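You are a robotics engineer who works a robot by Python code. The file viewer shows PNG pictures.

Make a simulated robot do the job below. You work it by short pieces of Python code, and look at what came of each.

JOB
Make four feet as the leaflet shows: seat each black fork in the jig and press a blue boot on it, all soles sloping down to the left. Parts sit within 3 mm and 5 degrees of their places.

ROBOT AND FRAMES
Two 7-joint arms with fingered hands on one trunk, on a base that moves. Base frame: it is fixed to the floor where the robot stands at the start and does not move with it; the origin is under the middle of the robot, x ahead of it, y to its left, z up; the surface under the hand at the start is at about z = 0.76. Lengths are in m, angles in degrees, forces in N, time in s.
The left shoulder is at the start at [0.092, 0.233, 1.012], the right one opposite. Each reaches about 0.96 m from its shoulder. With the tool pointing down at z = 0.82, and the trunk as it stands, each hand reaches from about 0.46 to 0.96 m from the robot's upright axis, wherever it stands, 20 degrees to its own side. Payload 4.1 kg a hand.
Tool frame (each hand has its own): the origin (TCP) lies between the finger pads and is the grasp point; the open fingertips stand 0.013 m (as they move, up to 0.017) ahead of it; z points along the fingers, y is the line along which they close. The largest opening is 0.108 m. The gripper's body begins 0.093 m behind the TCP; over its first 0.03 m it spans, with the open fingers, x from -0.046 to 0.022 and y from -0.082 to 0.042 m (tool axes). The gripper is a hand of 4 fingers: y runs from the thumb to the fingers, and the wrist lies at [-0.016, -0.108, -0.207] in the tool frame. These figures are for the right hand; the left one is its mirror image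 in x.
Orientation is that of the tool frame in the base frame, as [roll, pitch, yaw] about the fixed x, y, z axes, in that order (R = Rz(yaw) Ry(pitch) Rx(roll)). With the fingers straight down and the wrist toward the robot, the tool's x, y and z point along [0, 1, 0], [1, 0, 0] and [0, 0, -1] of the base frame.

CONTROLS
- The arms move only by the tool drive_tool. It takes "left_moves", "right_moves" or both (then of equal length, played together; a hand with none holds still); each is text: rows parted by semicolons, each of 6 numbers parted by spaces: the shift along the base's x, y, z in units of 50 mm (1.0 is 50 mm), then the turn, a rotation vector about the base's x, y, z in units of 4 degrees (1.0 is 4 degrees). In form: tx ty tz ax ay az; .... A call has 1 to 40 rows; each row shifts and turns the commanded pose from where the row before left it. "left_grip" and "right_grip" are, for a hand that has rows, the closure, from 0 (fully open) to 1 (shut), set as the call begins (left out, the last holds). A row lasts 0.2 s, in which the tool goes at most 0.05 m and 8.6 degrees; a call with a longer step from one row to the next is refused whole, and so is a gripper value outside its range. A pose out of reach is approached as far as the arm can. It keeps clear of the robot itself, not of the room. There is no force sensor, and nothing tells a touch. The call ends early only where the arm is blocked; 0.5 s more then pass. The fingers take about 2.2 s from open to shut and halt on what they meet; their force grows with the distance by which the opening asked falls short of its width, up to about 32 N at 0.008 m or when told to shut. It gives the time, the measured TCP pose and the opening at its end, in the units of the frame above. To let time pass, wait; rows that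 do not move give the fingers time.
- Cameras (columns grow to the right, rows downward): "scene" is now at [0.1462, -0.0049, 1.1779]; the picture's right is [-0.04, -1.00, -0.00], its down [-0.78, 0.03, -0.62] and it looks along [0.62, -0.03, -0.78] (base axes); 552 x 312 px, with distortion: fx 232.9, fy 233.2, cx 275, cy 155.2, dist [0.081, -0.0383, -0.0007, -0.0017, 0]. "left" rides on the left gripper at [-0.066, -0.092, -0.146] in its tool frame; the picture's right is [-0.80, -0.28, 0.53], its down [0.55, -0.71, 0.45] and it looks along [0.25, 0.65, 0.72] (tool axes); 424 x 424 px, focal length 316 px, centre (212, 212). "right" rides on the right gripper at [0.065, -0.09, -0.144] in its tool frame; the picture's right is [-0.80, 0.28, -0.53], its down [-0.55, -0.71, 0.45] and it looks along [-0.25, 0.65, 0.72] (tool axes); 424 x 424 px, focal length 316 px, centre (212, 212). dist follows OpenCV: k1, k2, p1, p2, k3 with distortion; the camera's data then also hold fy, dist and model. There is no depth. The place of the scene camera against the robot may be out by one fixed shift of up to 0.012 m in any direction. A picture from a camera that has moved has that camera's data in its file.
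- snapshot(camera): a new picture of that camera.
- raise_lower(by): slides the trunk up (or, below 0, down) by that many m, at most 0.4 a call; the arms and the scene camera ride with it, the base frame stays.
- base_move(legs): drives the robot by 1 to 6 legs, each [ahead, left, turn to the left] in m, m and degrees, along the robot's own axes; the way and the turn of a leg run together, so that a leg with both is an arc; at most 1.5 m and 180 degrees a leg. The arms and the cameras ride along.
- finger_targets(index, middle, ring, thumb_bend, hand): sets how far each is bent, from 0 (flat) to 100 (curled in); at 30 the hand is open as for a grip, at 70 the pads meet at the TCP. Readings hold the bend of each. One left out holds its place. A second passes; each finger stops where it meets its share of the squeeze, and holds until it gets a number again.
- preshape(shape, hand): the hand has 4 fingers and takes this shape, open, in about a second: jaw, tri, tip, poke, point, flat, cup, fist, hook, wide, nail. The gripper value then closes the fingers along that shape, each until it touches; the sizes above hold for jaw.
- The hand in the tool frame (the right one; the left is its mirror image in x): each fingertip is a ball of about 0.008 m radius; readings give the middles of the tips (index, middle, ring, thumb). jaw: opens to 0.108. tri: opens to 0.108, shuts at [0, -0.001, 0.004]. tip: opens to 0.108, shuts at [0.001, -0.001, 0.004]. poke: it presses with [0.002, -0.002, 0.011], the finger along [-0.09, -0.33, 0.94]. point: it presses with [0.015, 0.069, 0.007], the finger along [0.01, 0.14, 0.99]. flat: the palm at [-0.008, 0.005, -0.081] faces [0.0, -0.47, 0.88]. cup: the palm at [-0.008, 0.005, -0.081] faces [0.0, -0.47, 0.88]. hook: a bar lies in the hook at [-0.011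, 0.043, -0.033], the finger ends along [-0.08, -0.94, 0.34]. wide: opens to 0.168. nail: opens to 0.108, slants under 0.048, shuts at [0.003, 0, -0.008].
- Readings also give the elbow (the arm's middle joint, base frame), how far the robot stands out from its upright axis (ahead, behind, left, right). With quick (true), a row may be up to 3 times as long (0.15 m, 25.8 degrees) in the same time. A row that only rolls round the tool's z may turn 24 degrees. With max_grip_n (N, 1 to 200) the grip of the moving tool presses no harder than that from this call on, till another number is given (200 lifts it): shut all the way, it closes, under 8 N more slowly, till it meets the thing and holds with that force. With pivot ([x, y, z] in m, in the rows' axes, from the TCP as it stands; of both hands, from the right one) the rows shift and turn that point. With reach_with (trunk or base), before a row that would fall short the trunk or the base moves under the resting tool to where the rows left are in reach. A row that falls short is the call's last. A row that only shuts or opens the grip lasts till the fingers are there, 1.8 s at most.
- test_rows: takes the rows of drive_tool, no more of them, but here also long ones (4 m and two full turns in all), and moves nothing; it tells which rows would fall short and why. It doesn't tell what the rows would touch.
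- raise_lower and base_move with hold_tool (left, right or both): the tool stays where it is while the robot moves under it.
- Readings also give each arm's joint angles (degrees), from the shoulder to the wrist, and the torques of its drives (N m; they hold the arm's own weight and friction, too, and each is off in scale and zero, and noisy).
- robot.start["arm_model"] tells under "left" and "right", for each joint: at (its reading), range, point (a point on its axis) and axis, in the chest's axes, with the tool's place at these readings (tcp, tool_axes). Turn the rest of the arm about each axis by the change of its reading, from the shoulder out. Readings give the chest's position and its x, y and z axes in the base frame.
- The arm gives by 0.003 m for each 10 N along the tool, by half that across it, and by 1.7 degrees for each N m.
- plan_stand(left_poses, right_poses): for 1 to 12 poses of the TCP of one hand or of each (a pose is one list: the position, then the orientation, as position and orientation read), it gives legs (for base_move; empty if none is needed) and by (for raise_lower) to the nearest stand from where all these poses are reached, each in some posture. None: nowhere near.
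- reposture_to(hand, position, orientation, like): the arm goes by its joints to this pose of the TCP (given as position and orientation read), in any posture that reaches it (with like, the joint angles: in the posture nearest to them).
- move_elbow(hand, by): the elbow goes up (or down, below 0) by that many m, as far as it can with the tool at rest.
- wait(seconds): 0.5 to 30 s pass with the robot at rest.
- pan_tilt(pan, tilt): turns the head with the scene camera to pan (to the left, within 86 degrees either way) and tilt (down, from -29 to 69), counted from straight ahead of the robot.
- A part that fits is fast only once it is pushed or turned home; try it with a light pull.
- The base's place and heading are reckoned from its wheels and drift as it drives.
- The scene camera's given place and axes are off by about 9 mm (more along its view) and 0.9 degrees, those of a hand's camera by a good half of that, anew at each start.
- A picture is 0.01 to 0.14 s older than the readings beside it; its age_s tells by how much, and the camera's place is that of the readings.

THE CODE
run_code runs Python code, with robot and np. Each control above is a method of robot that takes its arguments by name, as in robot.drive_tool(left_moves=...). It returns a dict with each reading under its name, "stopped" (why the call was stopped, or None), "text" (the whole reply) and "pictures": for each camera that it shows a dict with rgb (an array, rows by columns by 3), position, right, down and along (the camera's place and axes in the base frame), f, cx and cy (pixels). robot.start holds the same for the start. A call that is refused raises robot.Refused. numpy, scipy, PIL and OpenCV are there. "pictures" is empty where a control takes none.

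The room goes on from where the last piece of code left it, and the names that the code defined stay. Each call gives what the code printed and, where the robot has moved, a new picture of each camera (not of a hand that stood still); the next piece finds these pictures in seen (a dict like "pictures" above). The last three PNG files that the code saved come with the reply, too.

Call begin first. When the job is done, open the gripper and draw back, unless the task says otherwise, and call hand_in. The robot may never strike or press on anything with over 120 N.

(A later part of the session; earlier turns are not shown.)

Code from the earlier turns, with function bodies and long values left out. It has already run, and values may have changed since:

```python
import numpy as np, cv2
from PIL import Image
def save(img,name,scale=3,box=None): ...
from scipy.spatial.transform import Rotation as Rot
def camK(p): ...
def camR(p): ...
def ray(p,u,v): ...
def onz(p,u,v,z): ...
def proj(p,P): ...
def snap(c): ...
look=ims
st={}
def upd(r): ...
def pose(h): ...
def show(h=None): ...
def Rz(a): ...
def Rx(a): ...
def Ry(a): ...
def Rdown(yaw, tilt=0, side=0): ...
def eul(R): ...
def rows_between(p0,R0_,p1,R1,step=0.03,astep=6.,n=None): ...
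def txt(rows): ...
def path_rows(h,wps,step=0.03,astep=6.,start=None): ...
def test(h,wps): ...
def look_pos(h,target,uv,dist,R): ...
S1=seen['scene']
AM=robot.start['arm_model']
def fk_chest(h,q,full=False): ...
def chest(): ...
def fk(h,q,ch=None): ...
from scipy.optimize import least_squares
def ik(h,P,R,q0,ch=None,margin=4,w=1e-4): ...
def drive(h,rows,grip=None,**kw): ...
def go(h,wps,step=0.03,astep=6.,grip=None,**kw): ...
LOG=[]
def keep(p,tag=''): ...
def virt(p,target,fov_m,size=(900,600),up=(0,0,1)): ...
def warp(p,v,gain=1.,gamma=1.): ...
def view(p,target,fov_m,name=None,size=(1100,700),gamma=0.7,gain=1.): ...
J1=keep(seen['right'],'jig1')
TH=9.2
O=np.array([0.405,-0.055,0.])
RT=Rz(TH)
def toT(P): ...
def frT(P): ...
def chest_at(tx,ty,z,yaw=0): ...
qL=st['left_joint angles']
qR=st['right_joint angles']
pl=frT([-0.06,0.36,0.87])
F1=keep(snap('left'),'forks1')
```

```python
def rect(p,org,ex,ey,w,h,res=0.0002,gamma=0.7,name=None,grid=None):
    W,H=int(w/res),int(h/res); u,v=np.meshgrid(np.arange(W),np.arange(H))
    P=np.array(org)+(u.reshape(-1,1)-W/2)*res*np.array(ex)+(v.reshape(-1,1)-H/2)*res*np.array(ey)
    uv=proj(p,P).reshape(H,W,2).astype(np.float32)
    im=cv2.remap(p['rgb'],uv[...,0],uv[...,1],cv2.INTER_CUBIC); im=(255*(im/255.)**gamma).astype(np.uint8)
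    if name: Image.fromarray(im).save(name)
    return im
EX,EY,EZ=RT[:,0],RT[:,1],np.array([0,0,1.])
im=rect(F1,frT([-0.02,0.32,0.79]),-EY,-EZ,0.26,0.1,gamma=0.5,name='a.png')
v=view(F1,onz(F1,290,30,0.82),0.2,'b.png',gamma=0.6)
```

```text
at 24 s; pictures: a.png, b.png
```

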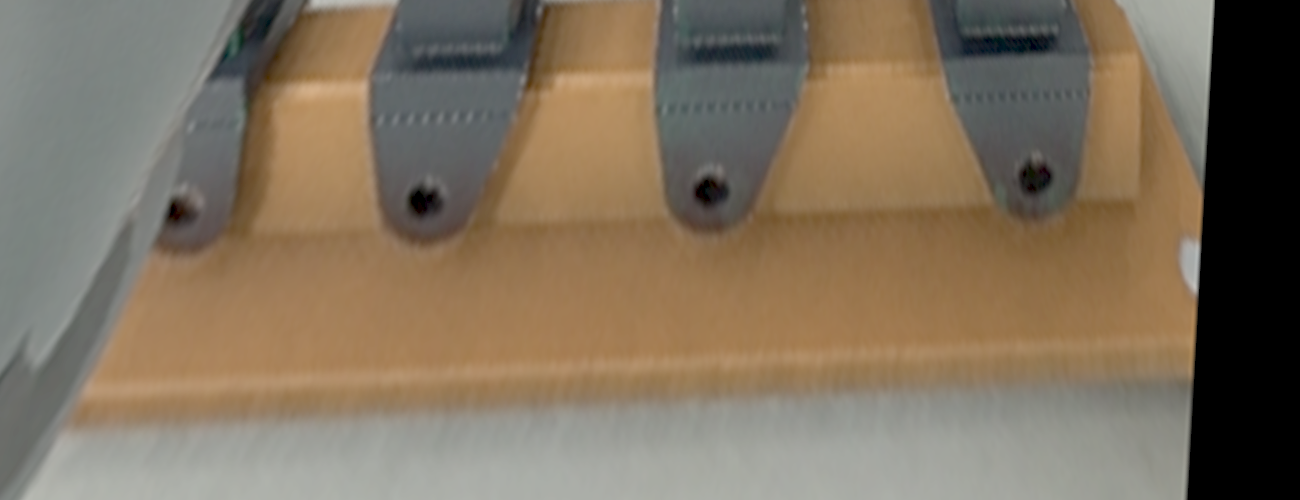

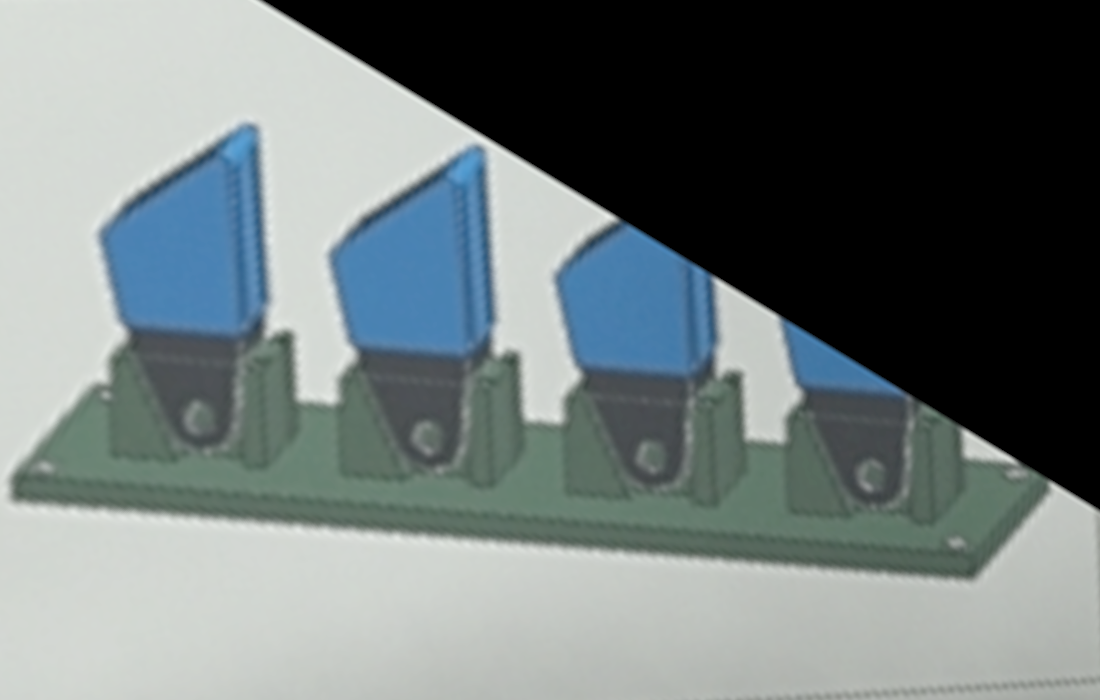

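```python
import time
def sweep(h,P,yaws,q0,ch=None,verbose=True):
    q=np.array(q0,float); rg=np.array(AM[h]['range']); out=[]
    for y in yaws:
        q,e=ik(h,P,Rdown(TH+y),q,ch,margin=3)
        _,_,pts=fk(h,q,ch)
        if verbose: print(h,y,'e %.0f'%(e*1000),np.round(q),'elb',np.round(toT(pts[3]),2))
        out.append((q,e))
    return out
t0=time.time()
qL=st['left_joint angles']
sweep('left',frT([0,0.33,0.82]),range(0,-211,-30),qL)
sweep('left',frT([0,0.33,0.82]),range(0,211,30),qL)
sweep('left',frT([0,0.03,0.82]),range(0,-211,-30),qL)
sweep('left',frT([0,0.03,0.82]),range(0,211,30),qL)
print(time.time()-t0)
```

```text
left 0 e 0 [ 39.  54. -53. 129.  29. -87.  73.] elb [-0.27  0.64  0.96]
left -30 e 0 [ 40.  62. -52. 127.  44. -64.  43.] elb [-0.29  0.67  1.  ]
left -60 e 0 [ 45.  65. -52. 121.  73. -53.   2.] elb [-0.28  0.68  1.03]
left -90 e 0 [ 52.  62. -52. 110. 101. -63. -41.] elb [-0.25  0.65  1.05]
left -120 e 0 [ 59.  56. -56.  97. 114. -80. -72.] elb [-0.21  0.62  1.06]
left -150 e 0 [ 67.  50. -64.  89. 118. -95. -98.] elb [-0.17  0.57  1.08]
left -180 e 0 [  73.   45.  -71.   87.  115. -106. -121.] elb [-0.15  0.54  1.09]
left -210 e 0 [  76.   42.  -77.   92.  107. -112. -142.] elb [-0.13  0.52  1.1 ]
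left 0 e 0 [ 39.  54. -53. 129.  29. -87.  73.] elb [-0.27  0.64  0.96]
left 30 e 0 [  47.   48.  -61.  127.   29. -108.  104.] elb [-0.23  0.6   0.97]
left 60 e 0 [  68.   49.  -81.  123.   54. -112.  146.] elb [-0.17  0.57  1.07]
left 90 e 14 [  76.   46.  -84.  112.   77. -112.  169.] elb [-0.14  0.54  1.11]
left 120 e 12 [ 118.   20. -144.   94.  139.  -66.  169.] elb [-0.14  0.31  1.3 ]
left 150 e 45 [ 112.   22. -144.   77.  158.  -79.  169.] elb [-0.12  0.34  1.27]
left 180 e 112 [ 106.   29. -142.   71.  161.  -83.  169.] elb [-0.12  0.39  1.24]
left 210 e 193 [  98.   41. -131.   67.  161.  -83.  169.] elb [-0.13  0.48  1.21]
left 0 e 0 [ 72.  20. -81. 108.  35. -94. 102.] elb [-0.12  0.39  1.02]
left -30 e 0 [ 72.  28. -83. 111.  37. -71.  77.] elb [-0.12  0.44  1.04]
left -60 e 0 [ 76.  33. -85. 109.  52. -49.  43.] elb [-0.12  0.46  1.07]
left -90 e 0 [ 84.  33. -87. 100.  91. -38.  -9.] elb [-0.11  0.44  1.12]
left -120 e 0 [ 84.  26. -81.  84. 118. -58. -57.] elb [-0.1   0.4   1.11]
left -150 e 0 [ 85.  16. -77.  66. 124. -81. -89.] elb [-0.1   0.33  1.1 ]
left -180 e 0 [  88.    5.  -78.   52.  122. -100. -116.] elb [-0.12  0.26  1.1 ]
left -210 e 0 [  90.   -1.  -82.   47.  114. -111. -143.] elb [-0.13  0.22  1.1 ]
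left 0 e 0 [ 72.  20. -81. 108.  35. -94. 102.] elb [-0.12  0.39  1.02]
left 30 e 0 [  75.   12.  -80.  100.   44. -110.  128.] elb [-0.12  0.33  1.03]
left 60 e 0 [  86.    8.  -86.   89.   69. -112.  157.] elb [-0.11  0.28  1.09]
left 90 e 0 [ 115.   -5. -119.   70.  124.  -85.  169.] elb [-0.17  0.16  1.22]
left 120 e 9 [ 114.  -18. -141.   43.  161.  -94.  169.] elb [-0.2   0.11  1.18]
left 150 e 78 [  95.  -20. -141.    8.  161. -112.  169.] elb [-0.19  0.13  1.07]
left 180 e 162 [  91.  -13. -130.    5.  161. -112.  169.] elb [-0.17  0.16  1.07]
left 210 e 244 [  86.   -5. -113.    5.  161. -110.  169.] elb [-0.15  0.21  1.05]
6.660698175430298
at 24 s; pictures: none, as the robot has not moved
```

```python
# leaflet plane from scene views
def tri(obs):
    A=np.zeros((3,3));b=np.zeros(3)
    for p,(u,v) in obs:
        d=ray(p,u,v); M=np.eye(3)-np.outer(d,d); A+=M; b+=M@p['position']
    return np.linalg.solve(A,b)
LBL=onz(S1,209,168,0.76); LBR=onz(S1,349,186,0.76)
LTR=tri([(robot.start['pictures']['right'],(129,103)),(S1,(369,74))])
print(toT(LBL),toT(LBR),toT(LTR))
lx=(LBL-LBR)/np.linalg.norm(LBL-LBR); lu=LTR-LBR; lu-=lx*(lu@lx); LH=np.linalg.norm(lu); lu/=LH; LW=np.linalg.norm(LBL-LBR); ln=np.cross(lu,lx)
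print(LH,LW,ln)
def hand_pts(h):
    s=-1 if h=='left' else 1
    P=[(x*s,y,z,0.0) for x in(-0.04,0.02) for y in(-0.07,0.072) for z in(0.012,-0.04)]
    P+=[(x*s,y,z,0.0) for x in(-0.051,0.025) for y in(-0.082,0.06) for z in(-0.093,-0.12)]
    P+=[(0.065*s,-0.09,-0.146,0.035),(-0.016*s,-0.108,-0.207,0.06),(-0.016*s,-0.135,-0.26,0.07)]
    return np.array(P)
def clear(h,P,R):
    hp=hand_pts(h); W=hp[:,:3]@R.T+P; d=W-LBR
    a=np.clip(d@lx,0,LW); b=np.clip(d@lu,0,LH); C=LBR+a[:,None]*lx+b[:,None]*lu
    return (np.linalg.norm(W-C,axis=1)-hp[:,3]).min(), (W[:,2]-hp[:,3]).min()
tg=frT([0,0.175,0.767])
viewsL=[(0,0,0,(300,200),0.27),(15,0,0,(320,280),0.26),(0,15,0,(290,130),0.31),(-25,10,10,(330,230),0.26),(-50,0,0,(280,150),0.30),(-75,0,-10,(330,300),0.26),(-100,0,0,(310,200),0.27),(-130,-10,0,(320,260),0.27),(-160,-10,0,(300,200),0.28),(-175,-5,0,(330,290),0.26)]
q=st['left_joint angles']; PL=[]
for yaw,tilt,side,uv,d in viewsL:
    R=Rdown(TH+yaw,tilt,side); P=look_pos('left',tg,uv,d,R); q,e=ik('left',P,R,q)
    print(yaw,toT(P),np.round(clear('left',P,R),3),'%.0f'%(e*1000),np.round(q)); PL.append((P,R))
```

```text
[0.1425 0.3306 0.76  ] [ 0.0696 -0.0825  0.76  ] [ 0.2361 -0.1226  1.0088]
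0.3018744135859888 0.4194135218964629 [-0.8241  0.0116  0.5663]
0 [-0.0645  0.2387  0.8416] [0.133 0.83 ] 0 [  49.   45.  -65.  139.   27. -102.   88.]
15 [-0.0165  0.2144  0.8611] [0.102 0.849] 0 [  56.   38.  -64.  129.   32. -111.  100.]
0 [-0.1449  0.2667  0.7984] [0.202 0.769] 6 [-15. -19. -30. 140. -33. -80.   0.]
-25 [-0.0202  0.244   0.854 ] [0.111 0.827] 0 [  18.  -13.  -13.  129.  -11. -100.  -16.]
-50 [-0.0195  0.3135  0.8353] [0.098 0.823] 0 [  24.   14.   -4.  125.   42. -109.  -13.]
-75 [0.0576 0.1811 0.8578] [0.039 0.839] 0 [  46.   10.   -9.   94.   58. -107.  -23.]
-100 [0.0797 0.2227 0.8441] [0.043 0.832] 0 [  49.   15.  -11.   86.   67. -109.  -53.]
-130 [0.0411 0.1462 0.868 ] [0.059 0.844] 0 [  60.   17.  -31.   86.   80. -111.  -62.]
-160 [0.0732 0.134  0.8607] [0.018 0.836] 0 [  73.   16.  -46.   67.   91. -111.  -96.]
-175 [-0.0078  0.1296  0.8641] [0.084 0.846] 0 [  72.   22.  -53.   83.  105. -111.  -96.]
at 24 s; pictures: none, as the robot has not moved
```

```python
def safe_view(h,tg,yaw,tilt,side,uv,d,zmin=0.848,cl=0.045):
    R=Rdown(TH+yaw,tilt,side)
    for k in range(40):
        P=look_pos(h,tg,uv,d,R); c=clear(h,P,R)
        if c[0]>=cl and c[1]>=zmin: return P,R
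        d+=0.005
    return None
viewsL=[(0,0,0,(300,230),0.25),(15,0,0,(320,280),0.25),(-10,10,0,(340,260),0.25),(-25,0,10,(330,230),0.25),(-50,-10,0,(280,190),0.25),(-75,0,-10,(330,300),0.25),(-100,0,0,(310,280),0.25),(-130,-10,0,(320,280),0.25),(-160,-5,0,(300,290),0.25),(-175,-5,0,(330,290),0.25)]
PL=[safe_view('left',tg,*v) for v in viewsL]
for P,R in PL: print(toT(P),np.round(clear('left',P,R),3))
CL=[]
def shot(h,tag=''):
    r=upd(robot.snapshot(camera=h)); p=keep(r['pictures'][h],tag); p['hand']=h; p['tcp']=pose(h); return p
F1['hand']='left'; F1['tcp']=pose('left')
for P,R in PL[:5]:
    rows=path_rows('left',[(P,R)]); t=robot.test_rows(left_moves=txt(rows))['text']
    if 'every row' not in t: print(t); continue
    go('left',[(P,R)]); CL.append(shot('left','cal'))
Image.fromarray(np.hstack([c['rgb'] for c in CL[:3]])).save('a.png')
```

```text
[-0.052   0.2245  0.8611] [0.132 0.849]
[-0.0165  0.2144  0.8611] [0.102 0.849]
[-0.0266  0.2434  0.8734] [0.129 0.849]
[-0.0083  0.2376  0.8653] [0.1  0.85]
[-0.0113  0.2718  0.875 ] [0.103 0.851]
[0.0575 0.1843 0.8673] [0.045 0.849]
[0.0367 0.1794 0.8637] [0.083 0.852]
[0.0265 0.1429 0.8753] [0.075 0.851]
[0.0088 0.1527 0.8685] [0.074 0.85 ]
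[-0.0065  0.1301  0.8689] [0.086 0.851]
left at [0.3164 0.1579 0.8643] err mm [-1.3 -0.4  3.2] rot err [ 0.13 -0.18  0.1 ] w 0.1079 q [48.2, 40.2, -58.6, 137.7, 27.8, -107.7, 84.1]
left at [0.3551 0.1528 0.8596] err mm [ 0.7 -1.2 -1.5] rot err [-0.16  0.37 -0.2 ] w 0.1079 q [55.2, 37.1, -62.9, 129.2, 31.3, -112.1, 98.8]
left at [0.3393 0.1811 0.8729] err mm [-0.5  0.1 -0.5] rot err [-0.4  -0.09  0.  ] w 0.1079 q [51.8, 53.3, -67.7, 139.1, 20.0, -86.8, 82.6]
left at [0.3596 0.1774 0.8644] err mm [ 0.8 -0.9 -0.9] rot err [ 0.37  0.2  -0.05] w 0.1079 q [61.0, 52.0, -70.5, 132.4, 35.4, -83.5, 64.9]
left at [0.3488 0.2102 0.8755] err mm [-1.6 -1.3  0.5] rot err [-0.2  -0.23  0.  ] w 0.1079 q [64.6, 62.1, -65.6, 126.2, 69.5, -64.0, 29.8]
at 31 s; pictures: scene, left, a.png
```

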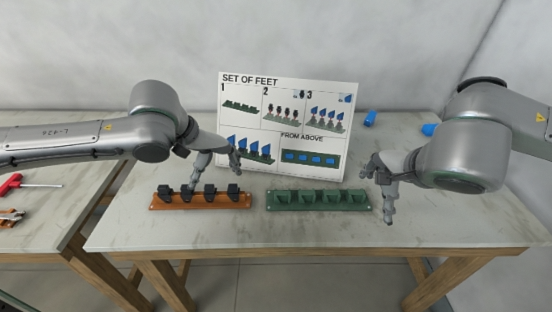

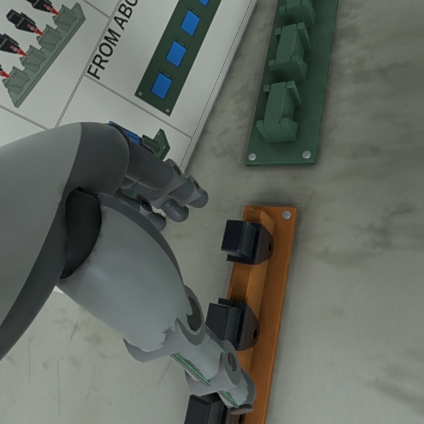

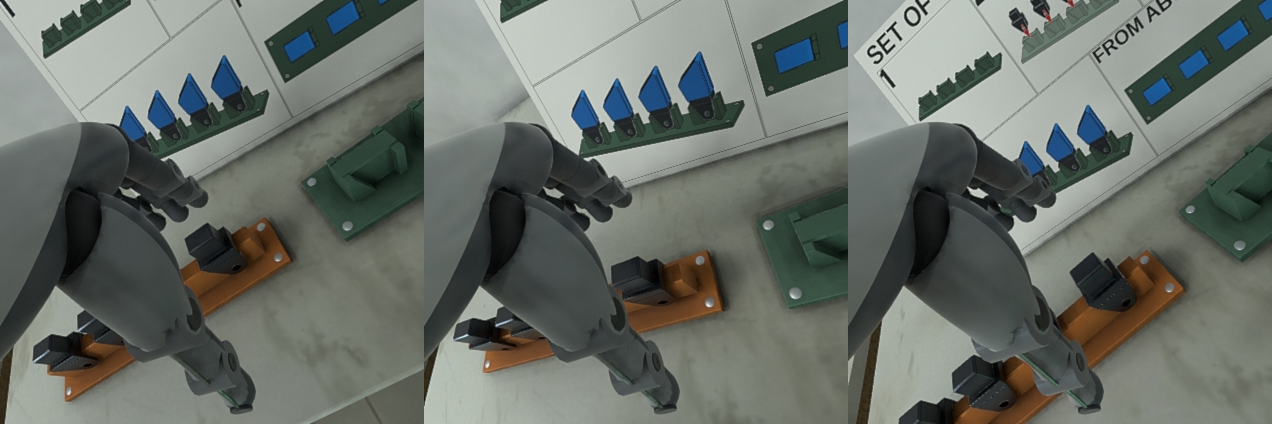

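```python
cp=PL[4]
for P,R in PL[5:]:
    rows=path_rows('left',[(P,R)],start=cp); t=robot.test_rows(left_moves=txt(rows))['text']
    if 'every row' not in t: print(t); break
    drive('left',rows); cp=(P,R); p,Rm=pose('left')
    print(np.round((p-P)*1000,1),np.round(Rot.from_matrix(Rm@R.T).as_rotvec(degrees=True),2),st['left_joint angles'],st['chest position'])
    CL.append(shot('left','cal'))
    p,Rm=pose('left'); print('   ',np.round((p-P)*1000,1),np.round(Rot.from_matrix(Rm@R.T).as_rotvec(degrees=True),2))
Image.fromarray(np.hstack([c['rgb'] for c in CL[5:8]])).save('a.png')
```

```text
[-0.9  1.6  0.7] [-0.27 -0.12 -0.25] [68.3, 46.8, -61.3, 98.2, 99.0, -59.6, -13.5] [-0.1819, -0.0184, 1.1189]
    [-0.9  1.6  0.7] [-0.27 -0.12 -0.25]
[0.7 1.4 0.1] [-0.3  0.   0. ] [68.2, 45.1, -59.8, 99.2, 103.2, -65.7, -39.0] [-0.1818, -0.019, 1.1211]
    [0.7 1.4 0.1] [-0.3  0.   0. ]
[2.  1.6 0.3] [-0.34  0.2  -0.  ] [76.4, 34.1, -62.4, 90.3, 106.4, -83.5, -60.9] [-0.1815, -0.0191, 1.1211]
    [2.  1.6 0.3] [-0.34  0.2  -0.  ]
[ 1.3  2.1 -0.7] [-0.11  0.4   0.  ] [76.7, 30.4, -61.6, 84.5, 113.3, -98.1, -88.9] [-0.1812, -0.0203, 1.1204]
    [ 1.3  2.1 -0.7] [-0.11  0.4   0.  ]
[2.5 1.6 0.9] [-0.03  0.51 -0.1 ] [80.1, 26.4, -65.1, 83.2, 114.8, -102.2, -99.2] [-0.1818, -0.0198, 1.1184]
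    [2.5 1.6 0.9] [-0.03  0.51 -0.1 ]
at 39 s; pictures: scene, left, a.png
```

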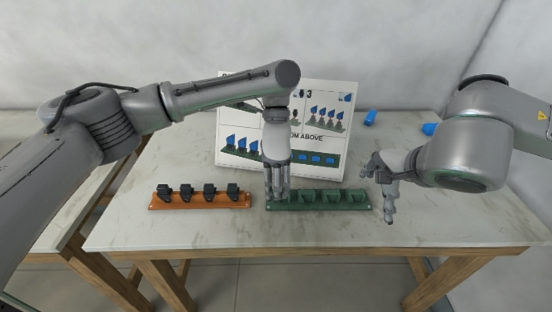

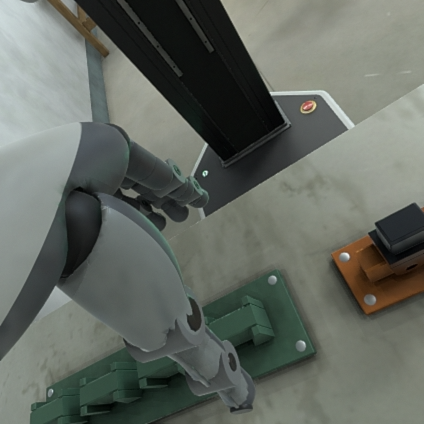

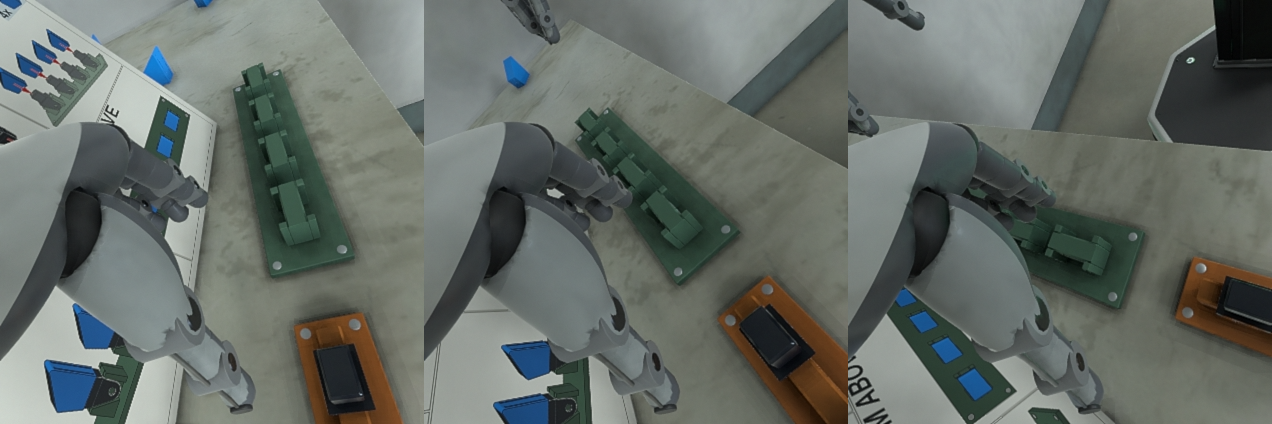

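```python
SC={'jBL':frT([0.026,0.142,0.768]),'jFL':frT([-0.026,0.142,0.768]),'jBR':frT([0.026,-0.135,0.768]),'jFR':frT([-0.026,-0.135,0.768]),
    'rBR':frT([0.02,0.205,0.768]),'rFR':frT([-0.018,0.205,0.768]),'rFL':frT([-0.018,0.475,0.768]),'rBL':frT([0.02,0.475,0.768])}
def blobs(p,uv,rad=16):
    img=p['rgb'].astype(float); u,v=uv
    if not(4<u<420 and 4<v<420): return None
    x0,y0=max(0,int(u-rad-8)),max(0,int(v-rad-8)); sub=img[y0:int(v+rad+9),x0:int(u+rad+9)]
    b=sub[...,2]; best=None
    for thr in (95,110,125):
        n,lab,stt,cen=cv2.connectedComponentsWithStats((b>thr).astype(np.uint8))
        for i in range(1,n):
            x,y,w,h,a=stt[i]
            if a<8 or a>220 or x==0 or y==0 or x+w>=b.shape[1] or y+h>=b.shape[0] or a<0.55*w*h: continue
            m=(lab==i).astype(np.uint8); m1=cv2.dilate(m,np.ones((3,3))); m2=cv2.dilate(m,np.ones((7,7))); ring=(m2>0)&(cv2.dilate(m,np.ones((5,5)))==0)
            col=np.median(sub[ring],0)
            if not(col[1]-col[0]>8 or col[0]-col[2]>40): continue
            bg=np.median(b[ring]); fg=np.percentile(b[m>0],50)
            if np.percentile(b[ring],90)>bg+0.6*(fg-bg): continue
            wgt=np.clip((b-bg)/(fg-bg)*1.4-0.2,0,1)*m1
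            yy,xx=np.mgrid[:b.shape[0],:b.shape[1]]; c=np.array([(wgt*xx).sum(),(wgt*yy).sum()])/wgt.sum()+[x0,y0]
            d=np.linalg.norm(c-uv)
            if d<rad and(best is None or d<best[0]-2): best=(d,c,wgt.sum())
        if best: break
    return None if best is None else (best[1],best[2])
def detect(views,corr=None,rad=18):
    obs=[]
    for i,p in enumerate(views):
        pp=corr(p) if corr else p
        for k,P in SC.items():
            if (P-pp['position'])@pp['along']<0.05: continue
            uv=proj(pp,P)[0]; b=blobs(p,uv,rad)
            if b is not None: obs.append((i,k,b[0],b[1]))
    return obs
VL=[F1]+CL
obs=detect(VL)
for o in obs: print(o[0],o[1],np.round(o[2],1),round(o[3]),np.round(o[2]-proj(VL[o[0]],SC[o[1]])[0],1))
```

```text
1 jBL [311.1 181.5] 54 [-6.7 -6.8]
1 jFL [347.  225.7] 78 [-4. -6.]
1 rBR [260.5 226.3] 51 [-0.8 -4.8]
1 rFR [277.6 258.1] 39 [-0.9 -6.3]
1 rFL [ 68.3 391. ] 28 [ 5.3 -2.6]
2 jBL [343.7 224.7] 81 [ -5.5 -12.1]
2 jFL [370.8 293.1] 112 [ -2.9 -10.7]
2 rBR [275.5 259.8] 66 [ 0.8 -7.3]
2 rFR [285.  302.8] 62 [ 1.2 -9.9]
3 jBL [341.8 209.1] 55 [-7.8 -8.3]
3 jFL [391.1 245.1] 86 [-5.5 -9.1]
3 rBR [295.8 259.3] 55 [-0.8 -8. ]
3 rFR [321.4 287.7] 64 [ -1.4 -11.2]
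4 jBL [314.7 176.9] 61 [-8.  -4.2]
4 jFL [375.9 197.8] 95 [-5.6 -5.6]
4 rBR [287.8 242.2] 63 [-1.2 -6.3]
4 rFR [323.3 262.7] 77 [-2.8 -9.4]
5 jBL [251.9 156.5] 42 [-9.1 -1.9]
5 jFL [306.1 154.4] 53 [-6.9 -3.3]
5 rFR [286.4 214.3] 54 [-6.6 -7. ]
6 jBL [276.7 265.2] 61 [-10.5  -0.4]
6 jFL [341.7 248.9] 71 [-7.8 -2.7]
6 jBR [237.6  88.9] 14 [-11.8   1.5]
6 rBR [305.  333.3] 98 [-6.2 -6.6]
6 rFR [354.6 324. ] 108 [-10.7  -7.6]
7 jBL [253.7 271.4] 57 [-8.1  2.3]
7 jFL [301.4 228.9] 59 [-6.6 -1.1]
7 rBR [305.9 320.9] 75 [-7.1 -4.8]
8 jBL [264.3 296.3] 65 [-7.8  7.1]
8 jFL [284.6 236.2] 59 [-7.9  3.1]
8 rFR [352.8 267.4] 85 [-13.    2.4]
9 jBL [259.5 333.4] 72 [-2.1  5.3]
9 jFL [251.4 267.7] 56 [-3.9  1. ]
9 jBR [ 39.7 363. ] 26 [-6.6 10.7]
9 rBR [332.3 310.4] 81 [-7.7 -0.3]
9 rFR [321.7 263.3] 71 [-7.6  1.8]
10 jBL [300.7 345.2] 89 [-2.5  6.3]
10 jFL [272.2 279.3] 64 [-5.6  2.2]
10 rBR [370.2 300. ] 90 [-10.3   1.8]
10 rFR [344.3 256.2] 75 [-9.1  3.9]
at 39 s; pictures: none, as the robot has not moved
```

```python
def cmd_go(h,wps,step=0.03,astep=6.,grip=None,check=True,**kw):
    rows=path_rows(h,wps,step,astep,start=CMD[h])
    if check and len(rows)<=40:
        t=robot.test_rows(**{h+'_moves':txt(rows)})['text']
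        if 'every row' not in t: raise RuntimeError(t)
    r=drive(h,rows,grip,**kw)
    Rt=[CMD[h][1]]+[w[1] for w in wps if w[1] is not None]
    CMD[h]=(np.array(wps[-1][0],float),Rt[-1]); p,R=pose(h)
    print(h,'T',np.round(toT(p)*1000,1),'err',np.round((p-CMD[h][0])@RT*1000,1),np.round(Rot.from_matrix(R@CMD[h][1].T).as_rotvec(degrees=True)@RT,2),'w',st[h+'_width'])
    if r.get('stopped'): raise RuntimeError(r['stopped'])
    return r
CMD={'left':cp,'right':pose('right')}
# left hand: over the rack, reversed, to look at the forks from behind
for y in (0.25,0.36):
    cmd_go('left',[(frT([0.0,y,0.875]),Rdown(TH-180+0.01))]); CL.append(shot('left','cal'))
tgR=frT([0,-0.11,0.767])
viewsR=[(0,0,0,(124,230),0.25),(-15,0,0,(104,280),0.25),(10,10,0,(84,260),0.25),(25,0,-10,(94,230),0.25),(50,-10,0,(144,190),0.25),(75,0,10,(94,300),0.25),(100,0,0,(114,280),0.25),(130,-10,0,(104,280),0.25)]
PR=[safe_view('right',tgR,*v,zmin=0.84,cl=0.04) for v in viewsR]
for x in PR:
    if x: print(toT(x[0]),np.round(clear('right',*x),3))
    else: print(None)
```

```text
left T [  1.2 252.7 876.5] err [1.2 2.7 1.5] [0.1  0.4  0.19] w 0.1079
left T [  1.6 362.5 874.6] err [ 1.6  2.5 -0.4] [0.2  0.4  0.19] w 0.1079
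[-0.0477 -0.159   0.8524] [0.098 0.84 ]
[-0.0153 -0.149   0.8564] [0.081 0.844]
[-0.0221 -0.1766  0.8647] [0.095 0.841]
[-0.0045 -0.1712  0.8562] [0.069 0.841]
[-0.0092 -0.2033  0.8662] [0.1   0.842]
[ 0.0559 -0.1344  0.91  ] [0.042 0.891]
[ 0.0362 -0.1114  0.8546] [0.059 0.843]
[ 0.0263 -0.0791  0.8754] [0.04  0.851]
at 42 s; pictures: scene, left
```

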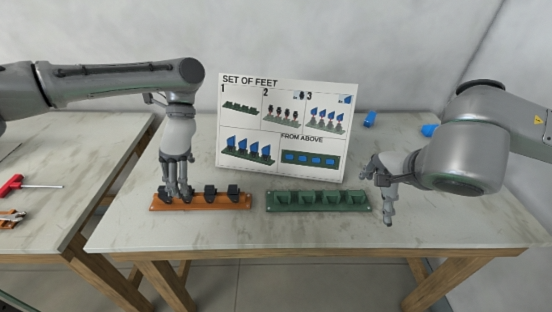

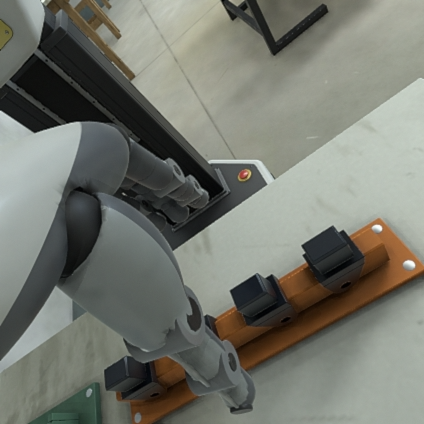

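```python
CR=[]
viewsR2=[(-35,10,0,(104,280),0.25),(-15,0,0,(104,280),0.25),(0,0,0,(124,230),0.25),(10,10,0,(84,260),0.25),(25,0,-10,(94,230),0.25),(50,-10,0,(144,190),0.25),(65,0,10,(94,300),0.25)]
for v_ in viewsR2:
    x=safe_view('right',tgR,*v_,zmin=0.84,cl=0.04)
    if x is None: print('none'); continue
    try:
        cmd_go('right',[x]); CR.append(shot('right','cal')); print(st['right_joint angles'],st['stands out'])
    except RuntimeError as e: print(e)
Image.fromarray(np.hstack([c['rgb'] for c in CR[:3]])).save('a.png')
```

```text
right T [ -46.  -124.6  866.8] err [ 0.1  2.4 -0.2] [-0.14 -0.02  0.  ] w 0.1077
[59.7, 61.7, -58.2, 130.1, -143.0, 109.5, -76.5] [0.751, 0.289, 0.503, 0.584]
right T [ -15.2 -147.4  856.1] err [ 0.1  1.7 -0.3] [-0.36  0.2   0.1 ] w 0.1077
[59.4, 73.1, -58.1, 120.3, -129.0, 79.5, -102.1] [0.751, 0.289, 0.503, 0.626]
right T [ -49.6 -157.2  851.9] err [-1.9  1.8 -0.5] [-0.4 -0.2  0. ] w 0.1077
[55.5, 81.3, -58.2, 124.9, -126.1, 65.4, -114.8] [0.75, 0.289, 0.502, 0.656]
right T [ -21.8 -175.5  863.2] err [ 0.2  1.2 -1.5] [-0.51  0.01 -0.2 ] w 0.1077
[51.6, 87.0, -57.4, 123.7, -130.6, 47.9, -122.5] [0.751, 0.289, 0.502, 0.673]
right T [  -4.4 -170.2  855.4] err [ 0.2  1.  -0.8] [-0.22  0.    0.28] w 0.1077
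[59.7, 81.3, -63.7, 114.8, -117.3, 51.8, -150.7] [0.75, 0.289, 0.503, 0.655]
right hand would fall short: row 3, 4, 5 (row 3: joint 7 at its end (1 is at the shoulder); short by 0.007 m and 6.0 degrees; another posture of the arm reaches the last pose; with reach_with the robot looks for a place from which the rows are in reach)
right fingertips at the last pose, as now bent (base frame): [[0.45, -0.2, 0.851], [0.467, -0.209, 0.851], [0.483, -0.218, 0.855], [0.403, -0.311, 0.874]]
right hand would fall short: row 3, 4, 5, 6, 7, 8 (row 3: joint 7 at its end (1 is at the shoulder); short by 0.011 m and 6.0 degrees; another posture of the arm reaches the last pose; with reach_with the robot looks for a place from which the rows are in reach)
right fingertips at the last pose, as now bent (base frame): [[0.485, -0.129, 0.916], [0.503, -0.133, 0.913], [0.521, -0.138, 0.914], [0.467, -0.251, 0.915]]
at 48 s; pictures: scene, right, a.png
```

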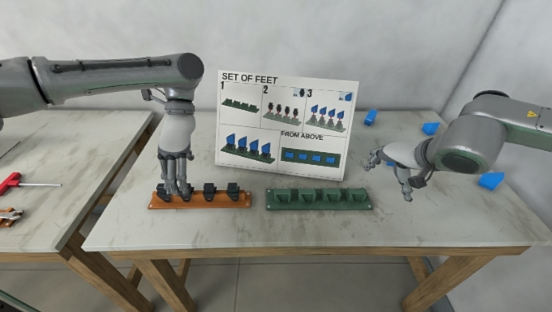

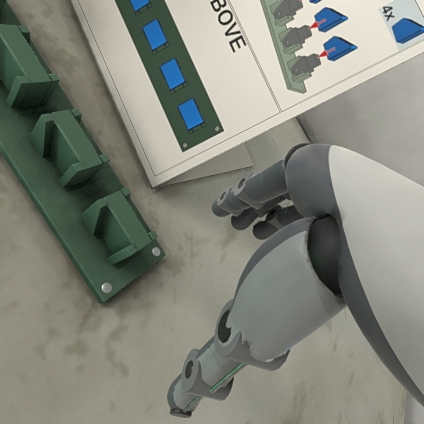

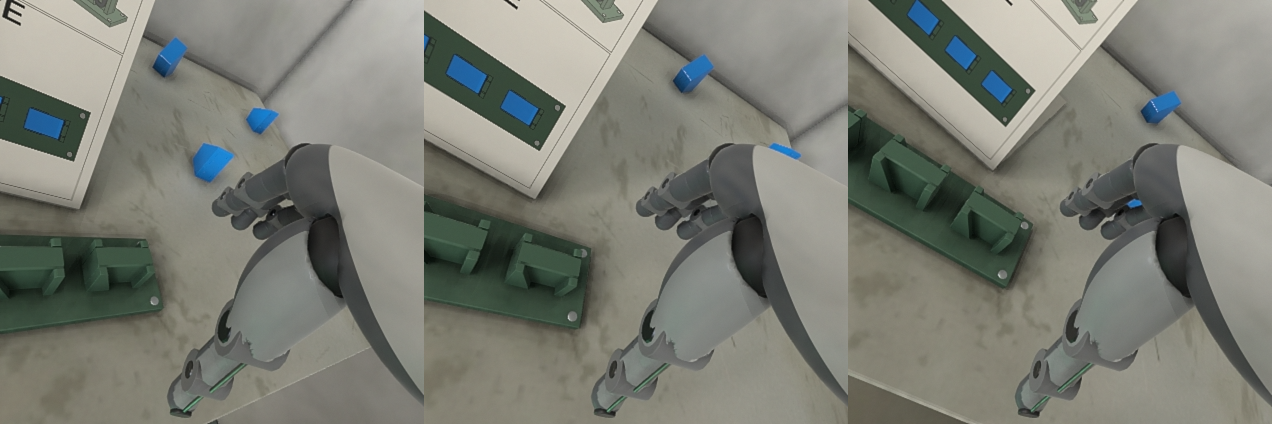

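```python
DEL={'left':np.zeros(6),'right':np.zeros(6)}
def corr(p,d=None):
    if d is None: d=DEL[p['hand']]
    R=camR(p); U,_,Vt=np.linalg.svd(R); R=U@Vt
    q=dict(p); q['position']=p['position']+R@d[:3]; Rn=R@Rot.from_rotvec(d[3:6]).as_matrix()
    q['right'],q['down'],q['along']=Rn[:,0],Rn[:,1],Rn[:,2]; q['cx']=p['cx']-0.5; q['cy']=p['cy']-0.5
    return q
def BA(views,obs,verbose=True):
    names=sorted(set(o[1] for o in obs))
    def f(x):
        d={'left':x[:6],'right':x[6:12]}; P={n:x[12+3*i:15+3*i] for i,n in enumerate(names)}
        cv=[corr(p,d[p['hand']]) for p in views]
        r=[proj(cv[o[0]],P[o[1]])[0]-o[2] for o in obs]
        pri=[x[:3]/0.02,x[6:9]/0.02,x[3:6]/0.04,x[9:12]/0.04]
        zs=np.array([P[n][2] for n in names]); pri.append((zs-zs.mean())/0.0007)
        return np.concatenate(r+pri)
    x0=np.r_[DEL['left'],DEL['right'],np.concatenate([SC[n] for n in names])]
    s=least_squares(f,x0,loss='soft_l1',x_scale=0.001)
    res=s.fun[:2*len(obs)].reshape(-1,2); cov=np.linalg.inv(s.jac.T@s.jac)*res.std()**2
    if verbose: print('rms',res.std(),'max',np.abs(res).max()); print('L',s.x[:3]*1000,np.degrees(s.x[3:6]),np.sqrt(np.diag(cov))[:3]*1000); print('R',s.x[6:9]*1000,np.degrees(s.x[9:12]),np.sqrt(np.diag(cov))[6:9]*1000)
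    DEL['left']=s.x[:6]; DEL['right']=s.x[6:12]
    for i,n in enumerate(names):
        SC[n]=s.x[12+3*i:15+3*i]
        if verbose: print(n,np.round(toT(SC[n])*1000,1),sum(o[1]==n for o in obs),np.round(np.sqrt(np.diag(cov))[12+3*i:15+3*i]*1000,2))
    return res
VA=[F1]+CL+CR
obs=detect(VA); res=BA(VA,obs)
obs=detect(VA,corr,10); res=BA(VA,obs)
for o,r in zip(obs,res): print(o[0],o[1],np.round(r,1),round(o[3]),end=' | ')
```

```text
rms 1.0735661956272924 max 2.677796125724001
L [ 0.1858  1.9692 -2.4479] [0.1954 0.3653 0.1943] [2.4634 1.8919 1.7888]
R [  1.4206 -11.4817 -22.8051] [-0.8391 -0.0432  0.0012] [10.8225 11.2771  9.5875]
jBL [ 33.  140.8 766.8] 11 [0.53 0.52 2.07]
jBR [  37.8 -143.3  766.4] 5 [1.24 2.33 2.18]
jFL [-23.  139.7 767. ] 11 [0.48 0.47 2.05]
jFR [ -19.2 -144.3  766.8] 2 [2.01 2.48 2.18]
rBR [ 21.9 201.5 766.8] 9 [0.46 0.42 2.07]
rFL [-20.2 465.5 766.8] 1 [1.43 2.58 2.18]
rFR [-14.4 200.7 766.9] 9 [0.47 0.45 2.11]
rms 1.0431635683967433 max 2.5794929563998608
L [-0.1172  2.0907 -3.4479] [0.3115 0.3075 0.164 ] [2.3974 2.0035 1.7911]
R [  0.857  -17.5281 -16.4516] [-2.2992  0.3311  0.0943] [8.7547 9.9698 6.2797]
jBL [ 33.  140.7 767.8] 11 [0.52 0.51 1.96]
jBR [  37.6 -145.8  767.3] 6 [1.06 1.63 2.14]
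jFL [-23.  139.7 768. ] 11 [0.45 0.47 1.94]
jFR [ -19.1 -145.8  768. ] 5 [1.64 1.6  2.03]
rBR [ 21.9 201.4 767.9] 9 [0.45 0.42 1.96]
rFL [-20.7 464.4 768. ] 2 [0.82 0.84 2.03]
rFR [-14.5 200.6 767.9] 9 [0.45 0.45 2.  ]
1 jBL [0.5 0. ] 54 | 1 jFL [ 0.4 -0.4] 78 | 1 rBR [ 0.6 -0.1] 51 | 1 rFR [ 0.7 -1.6] 39 | 1 rFL [0.5 0. ] 28 | 2 jBL [0.2 1.8] 81 | 2 jFL [0.3 1.8] 112 | 2 rBR [-0.   1.9] 66 | 2 rFR [0.4 1. ] 62 | 3 jBL [-0.3  1.9] 55 | 3 jFL [-0.1  1.9] 86 | 3 rBR [-0.2  2.1] 55 | 3 rFR [-0.4  1.7] 64 | 4 jBL [-1.6 -0.5] 61 | 4 jFL [-1.6 -0.6] 95 | 4 rBR [-1.2 -0.2] 63 | 4 rFR [-1.6 -0.5] 77 | 5 jBL [0.3 0.8] 42 | 5 jFL [0.4 0.6] 53 | 5 rFR [0.5 0.7] 54 | 6 jBL [-0.4 -1.1] 61 | 6 jFL [-0.7 -1.1] 71 | 6 jBR [ 0.5 -1.3] 14 | 6 rBR [-0.4 -1.4] 98 | 6 rFR [-0.5 -1.5] 108 | 7 jBL [-1.1 -0.1] 57 | 7 jFL [-1.1 -0. ] 59 | 7 rBR [-1. -1.] 75 | 8 jBL [ 1.2 -2.2] 65 | 8 jFL [ 1.3 -2.4] 59 | 8 rFR [ 1.5 -2.6] 85 | 9 jBL [-0.7  1.1] 72 | 9 jFL [-0.6  0.8] 56 | 9 jBR [-1.7 -0. ] 26 | 9 rBR [-0.2  0.2] 81 | 9 rFR [-0.6  1. ] 71 | 10 jBL [2.  0.2] 89 | 10 jFL [ 1.8 -0.2] 64 | 10 rBR [ 2.4 -0.9] 90 | 10 rFR [ 2. -0.] 75 | 11 jBL [-0.8 -0.1] 64 | 12 jFL [0.3 0.2] 38 | 12 rBR [0.8 0.2] 57 | 12 rFL [ 0.2 -0.1] 68 | 13 jFR [-0.2  0.6] 58 | 14 jBR [-2.  -0.3] 37 | 14 jFR [-0.7 -0.3] 78 | 15 jBR [ 0.4 -0. ] 45 | 15 jFR [0.4 0.1] 66 | 16 jBR [0.5 0.7] 49 | 16 jFR [0.9 1.1] 76 | 17 jBR [-0.2 -1. ] 56 | 17 jFR [ 0.  -0.8] 88 |
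at 48 s; pictures: none, as the robot has not moved
```

```python
cJ=np.mean([SC[k] for k in('jBL','jBR','jFL','jFR')],0); dJ=(SC['jBL']+SC['jFL']-SC['jBR']-SC['jFR'])
TH=np.degrees(np.arctan2(-dJ[0],dJ[1])); O=np.array([cJ[0],cJ[1],0]); RT=Rz(TH); EX,EY=RT[:,0],RT[:,1]
print(TH,O)
for k in SC: print(k,np.round(toT(SC[k])*1000,1))
tgt=frT([0,0.105,0.78])
Va=view(corr(CL[0]),tgt,0.1,'a.png',size=(900,700),gamma=0.55)
Vb=view(corr(CL[5]),tgt,0.1,'b.png',size=(900,700),gamma=0.55)
Vc=view(corr(CL[4]),tgt,0.1,'c.png',size=(900,700),gamma=0.55)
```

```text
10.051993152911528 [ 0.4125 -0.0566  0.    ]
jBL [ 28.  143.1 767.8]
jFL [-28.  142.9 768. ]
jBR [  28.4 -143.4  767.3]
jFR [ -28.4 -142.6  768. ]
rBR [ 17.8 204.  767.9]
rFR [-18.6 203.8 767.9]
rFL [-20.9 467.6 768. ]
rBL [ 20.  477.6 768. ]
at 48 s; pictures: a.png, b.png, c.png
```

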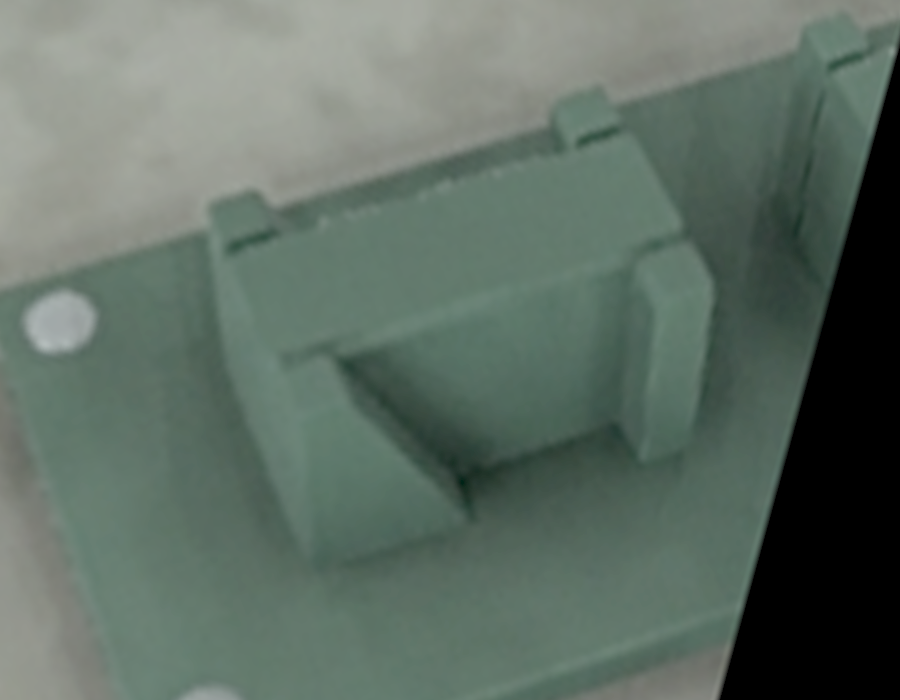

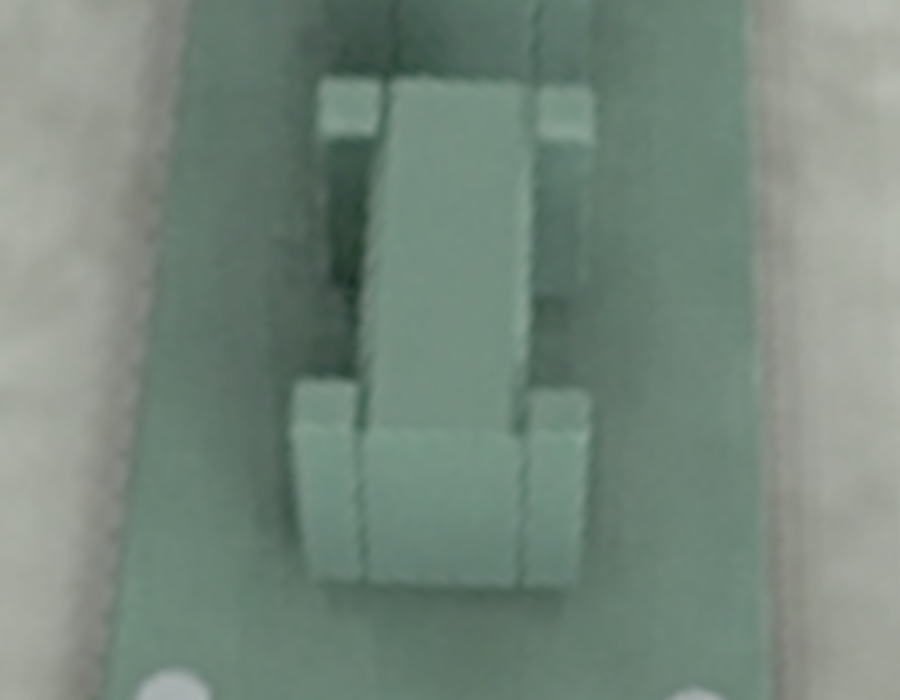

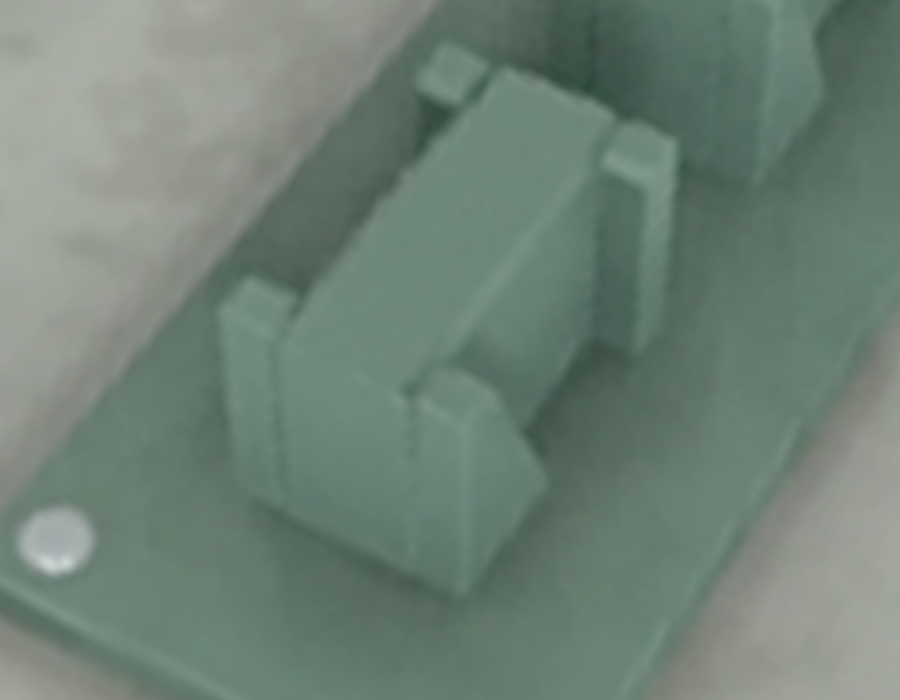

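```python
def T3(name,*obs):
    P=tri(obs); e=[np.linalg.norm(proj(p,P)[0]-uv) for p,uv in obs]; print(name,np.round(toT(P)*1000,1),np.round(e)); return P
for n,a,b,c in [('FL top L',(300,412),(588,430),(465,415)),('FL top R',(348,397),(588,392),(494,388)),('FL bot L',(312,570),(577,585),(462,598)),('FL bot R',(470,520),None,(548,480)),
 ('FR top L',(660,297),(595,140),(655,172)),('FR top R',(712,280),(595,88),(678,143)),('FR bot L',(645,462),(585,298),(637,358)),('BL top L',(208,205),(292,422),(220,310)),
 ('blk FL',(283,345),(510,432),(405,390)),('blk BL',(230,257),(372,428),(292,345)),('blk BR',(630,137),(392,78),(500,68)),('blk FR',(683,225),(522,85),(613,113)),('blk bot F',None,(520,585),(415,565)),('blk bot B',None,(370,583),(285,508))]:
    T3(n,*[(v,x) for v,x in((Va,a),(Vb,b),(Vc,c)) if x])
tgt=frT([0,0.243,0.795])
Fa=view(corr(F1),tgt,0.08,'a.png',size=(800,700),gamma=0.45)
Fb=view(corr(CL[5]),tgt,0.08,'b.png',size=(800,700),gamma=0.45)
Fc=view(corr(CL[3]),tgt,0.08,'c.png',size=(800,700),gamma=0.45)
```

```text
FL top L [-14.7 126.8 800.1] [ 3.  9. 10.]
FL top R [-14.8 121.7 799.4] [2. 9. 8.]
FL bot L [-14.8 127.1 768.9] [2. 7. 6.]
FL bot R [-14.9 108.3 769.3] [4. 4.]
FR top L [-14.8  87.8 799.5] [ 5. 17. 12.]
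FR top R [-14.8  81.8 799.6] [4. 8. 5.]
FR bot L [-14.8  87.5 768.3] [ 4. 10.  6.]
BL top L [ 14.9 126.9 798.8] [4. 5. 8.]
blk FL [ -6.8 126.2 799.1] [ 8. 14.  7.]
blk BL [  6.6 127.  798.9] [2. 7. 8.]
blk BR [  7.6  81.2 798.7] [4. 4. 7.]
blk FR [ -6.7  81.5 799.4] [2. 9. 6.]
blk bot F [ -8.8 128.5 771.8] [11. 11.]
blk bot B [  7.5 129.  771.6] [10. 10.]
at 48 s; pictures: a.png, b.png, c.png
```

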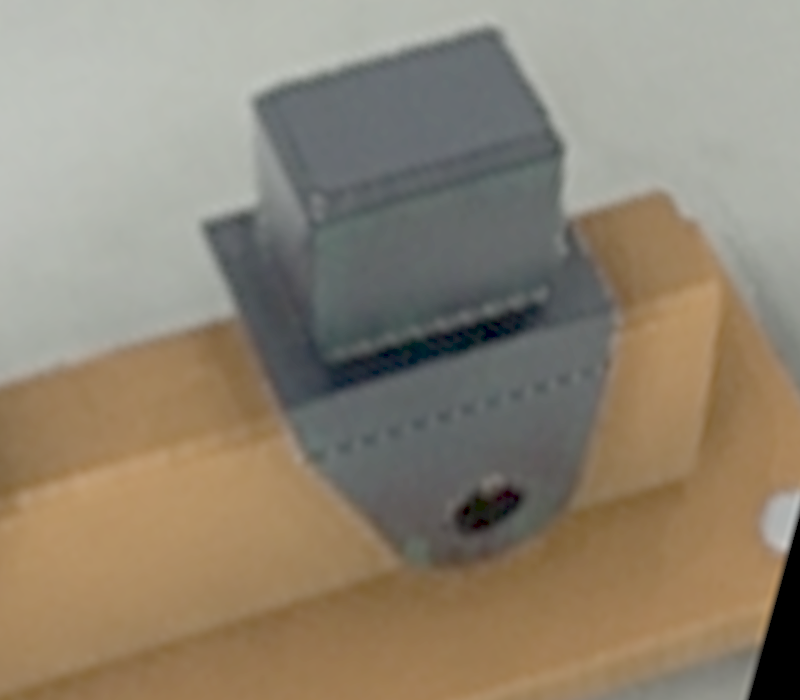

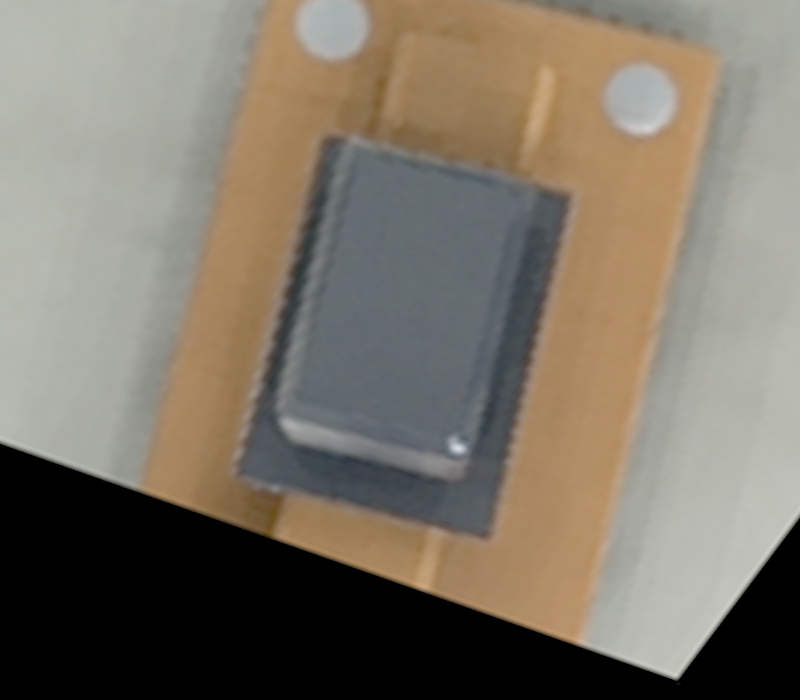

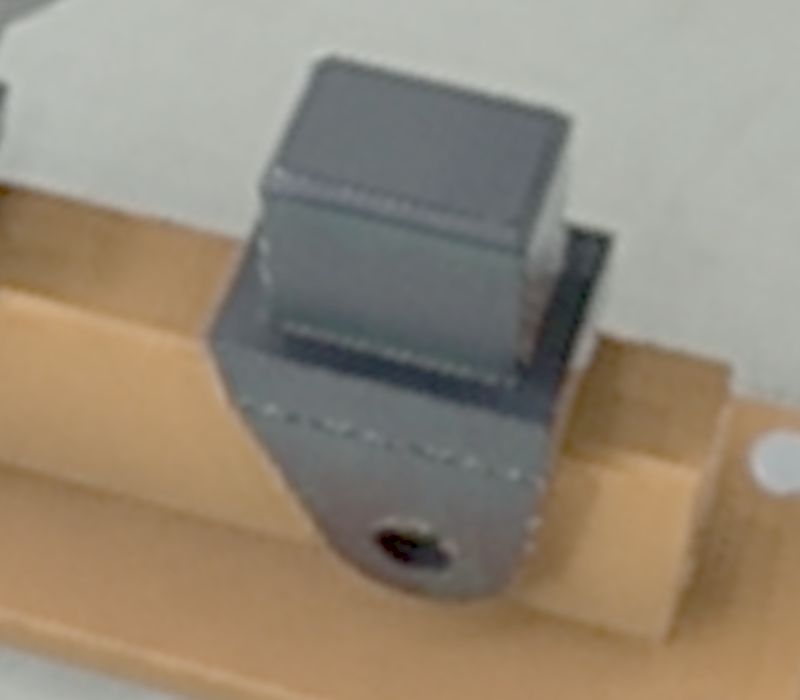

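```python
for n,a,b,c in [('br FL',(288,408),(492,540),(208,342)),('br FR',(617,312),(573,195),(552,432)),('br BL',(202,222),(233,480),None),('br BR',None,(325,135),(614,233)),
 ('ten FL low',(316,222),(468,458),(262,198)),('ten FR low',(563,153),(533,187),(527,250)),('ten BL',(253,100),(277,415),(318,62)),('ten BR',(500,30),(350,140),(572,118)),
 ('ten FL top',(318,192),(452,438),(280,175)),('ten bot FL',(328,363),(463,478),(275,328)),('ten bot FR',(548,292),None,(518,380)),('seam L',(310,460),None,(243,405)),('seam R',(608,367),None,(545,478)),('hole',(488,510),None,(415,550)),
 ('rail FR top',(720,280),(556,68),(698,468)),('rail FR bot',(695,478),None,(666,640)),('rail BR top',(668,190),(400,33),(730,367))]:
    T3(n,*[(v,x) for v,x in((Fa,a),(Fb,b),(Fc,c)) if x])
```

```text
br FL [-12.8 258.8 807.8] [ 8. 13. 11.]
br FR [-12.3 225.2 807. ] [7. 9. 9.]
br BL [ 11.5 259.9 809. ] [7. 7.]
br BR [ 12.1 225.4 805.8] [6. 6.]
ten FL low [ -8.6 253.8 827.2] [14. 13. 14.]
ten FR low [ -8.2 229.9 827.4] [ 8. 11. 12.]
ten BL [  8.2 254.3 826.5] [10. 12. 11.]
ten BR [  8.  229.8 827.2] [8. 8. 9.]
ten FL top [ -6.8 252.8 828.8] [15. 12. 15.]
ten bot FL [ -8.7 253.6 807.1] [ 9. 15. 12.]
ten bot FR [ -5.4 229.5 804. ] [5. 5.]
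seam L [-10.3 255.9 795. ] [6. 6.]
seam R [-10.8 225.  796.6] [4. 4.]
hole [-11.9 237.5 779.1] [7. 7.]
rail FR top [ -7.9 211.8 800.6] [7. 9. 9.]
rail FR bot [ -7.2 211.1 765.7] [3. 4.]
rail BR top [  7.8 211.  796.6] [10.  8.  8.]
at 48 s; pictures: none, as the robot has not moved
```

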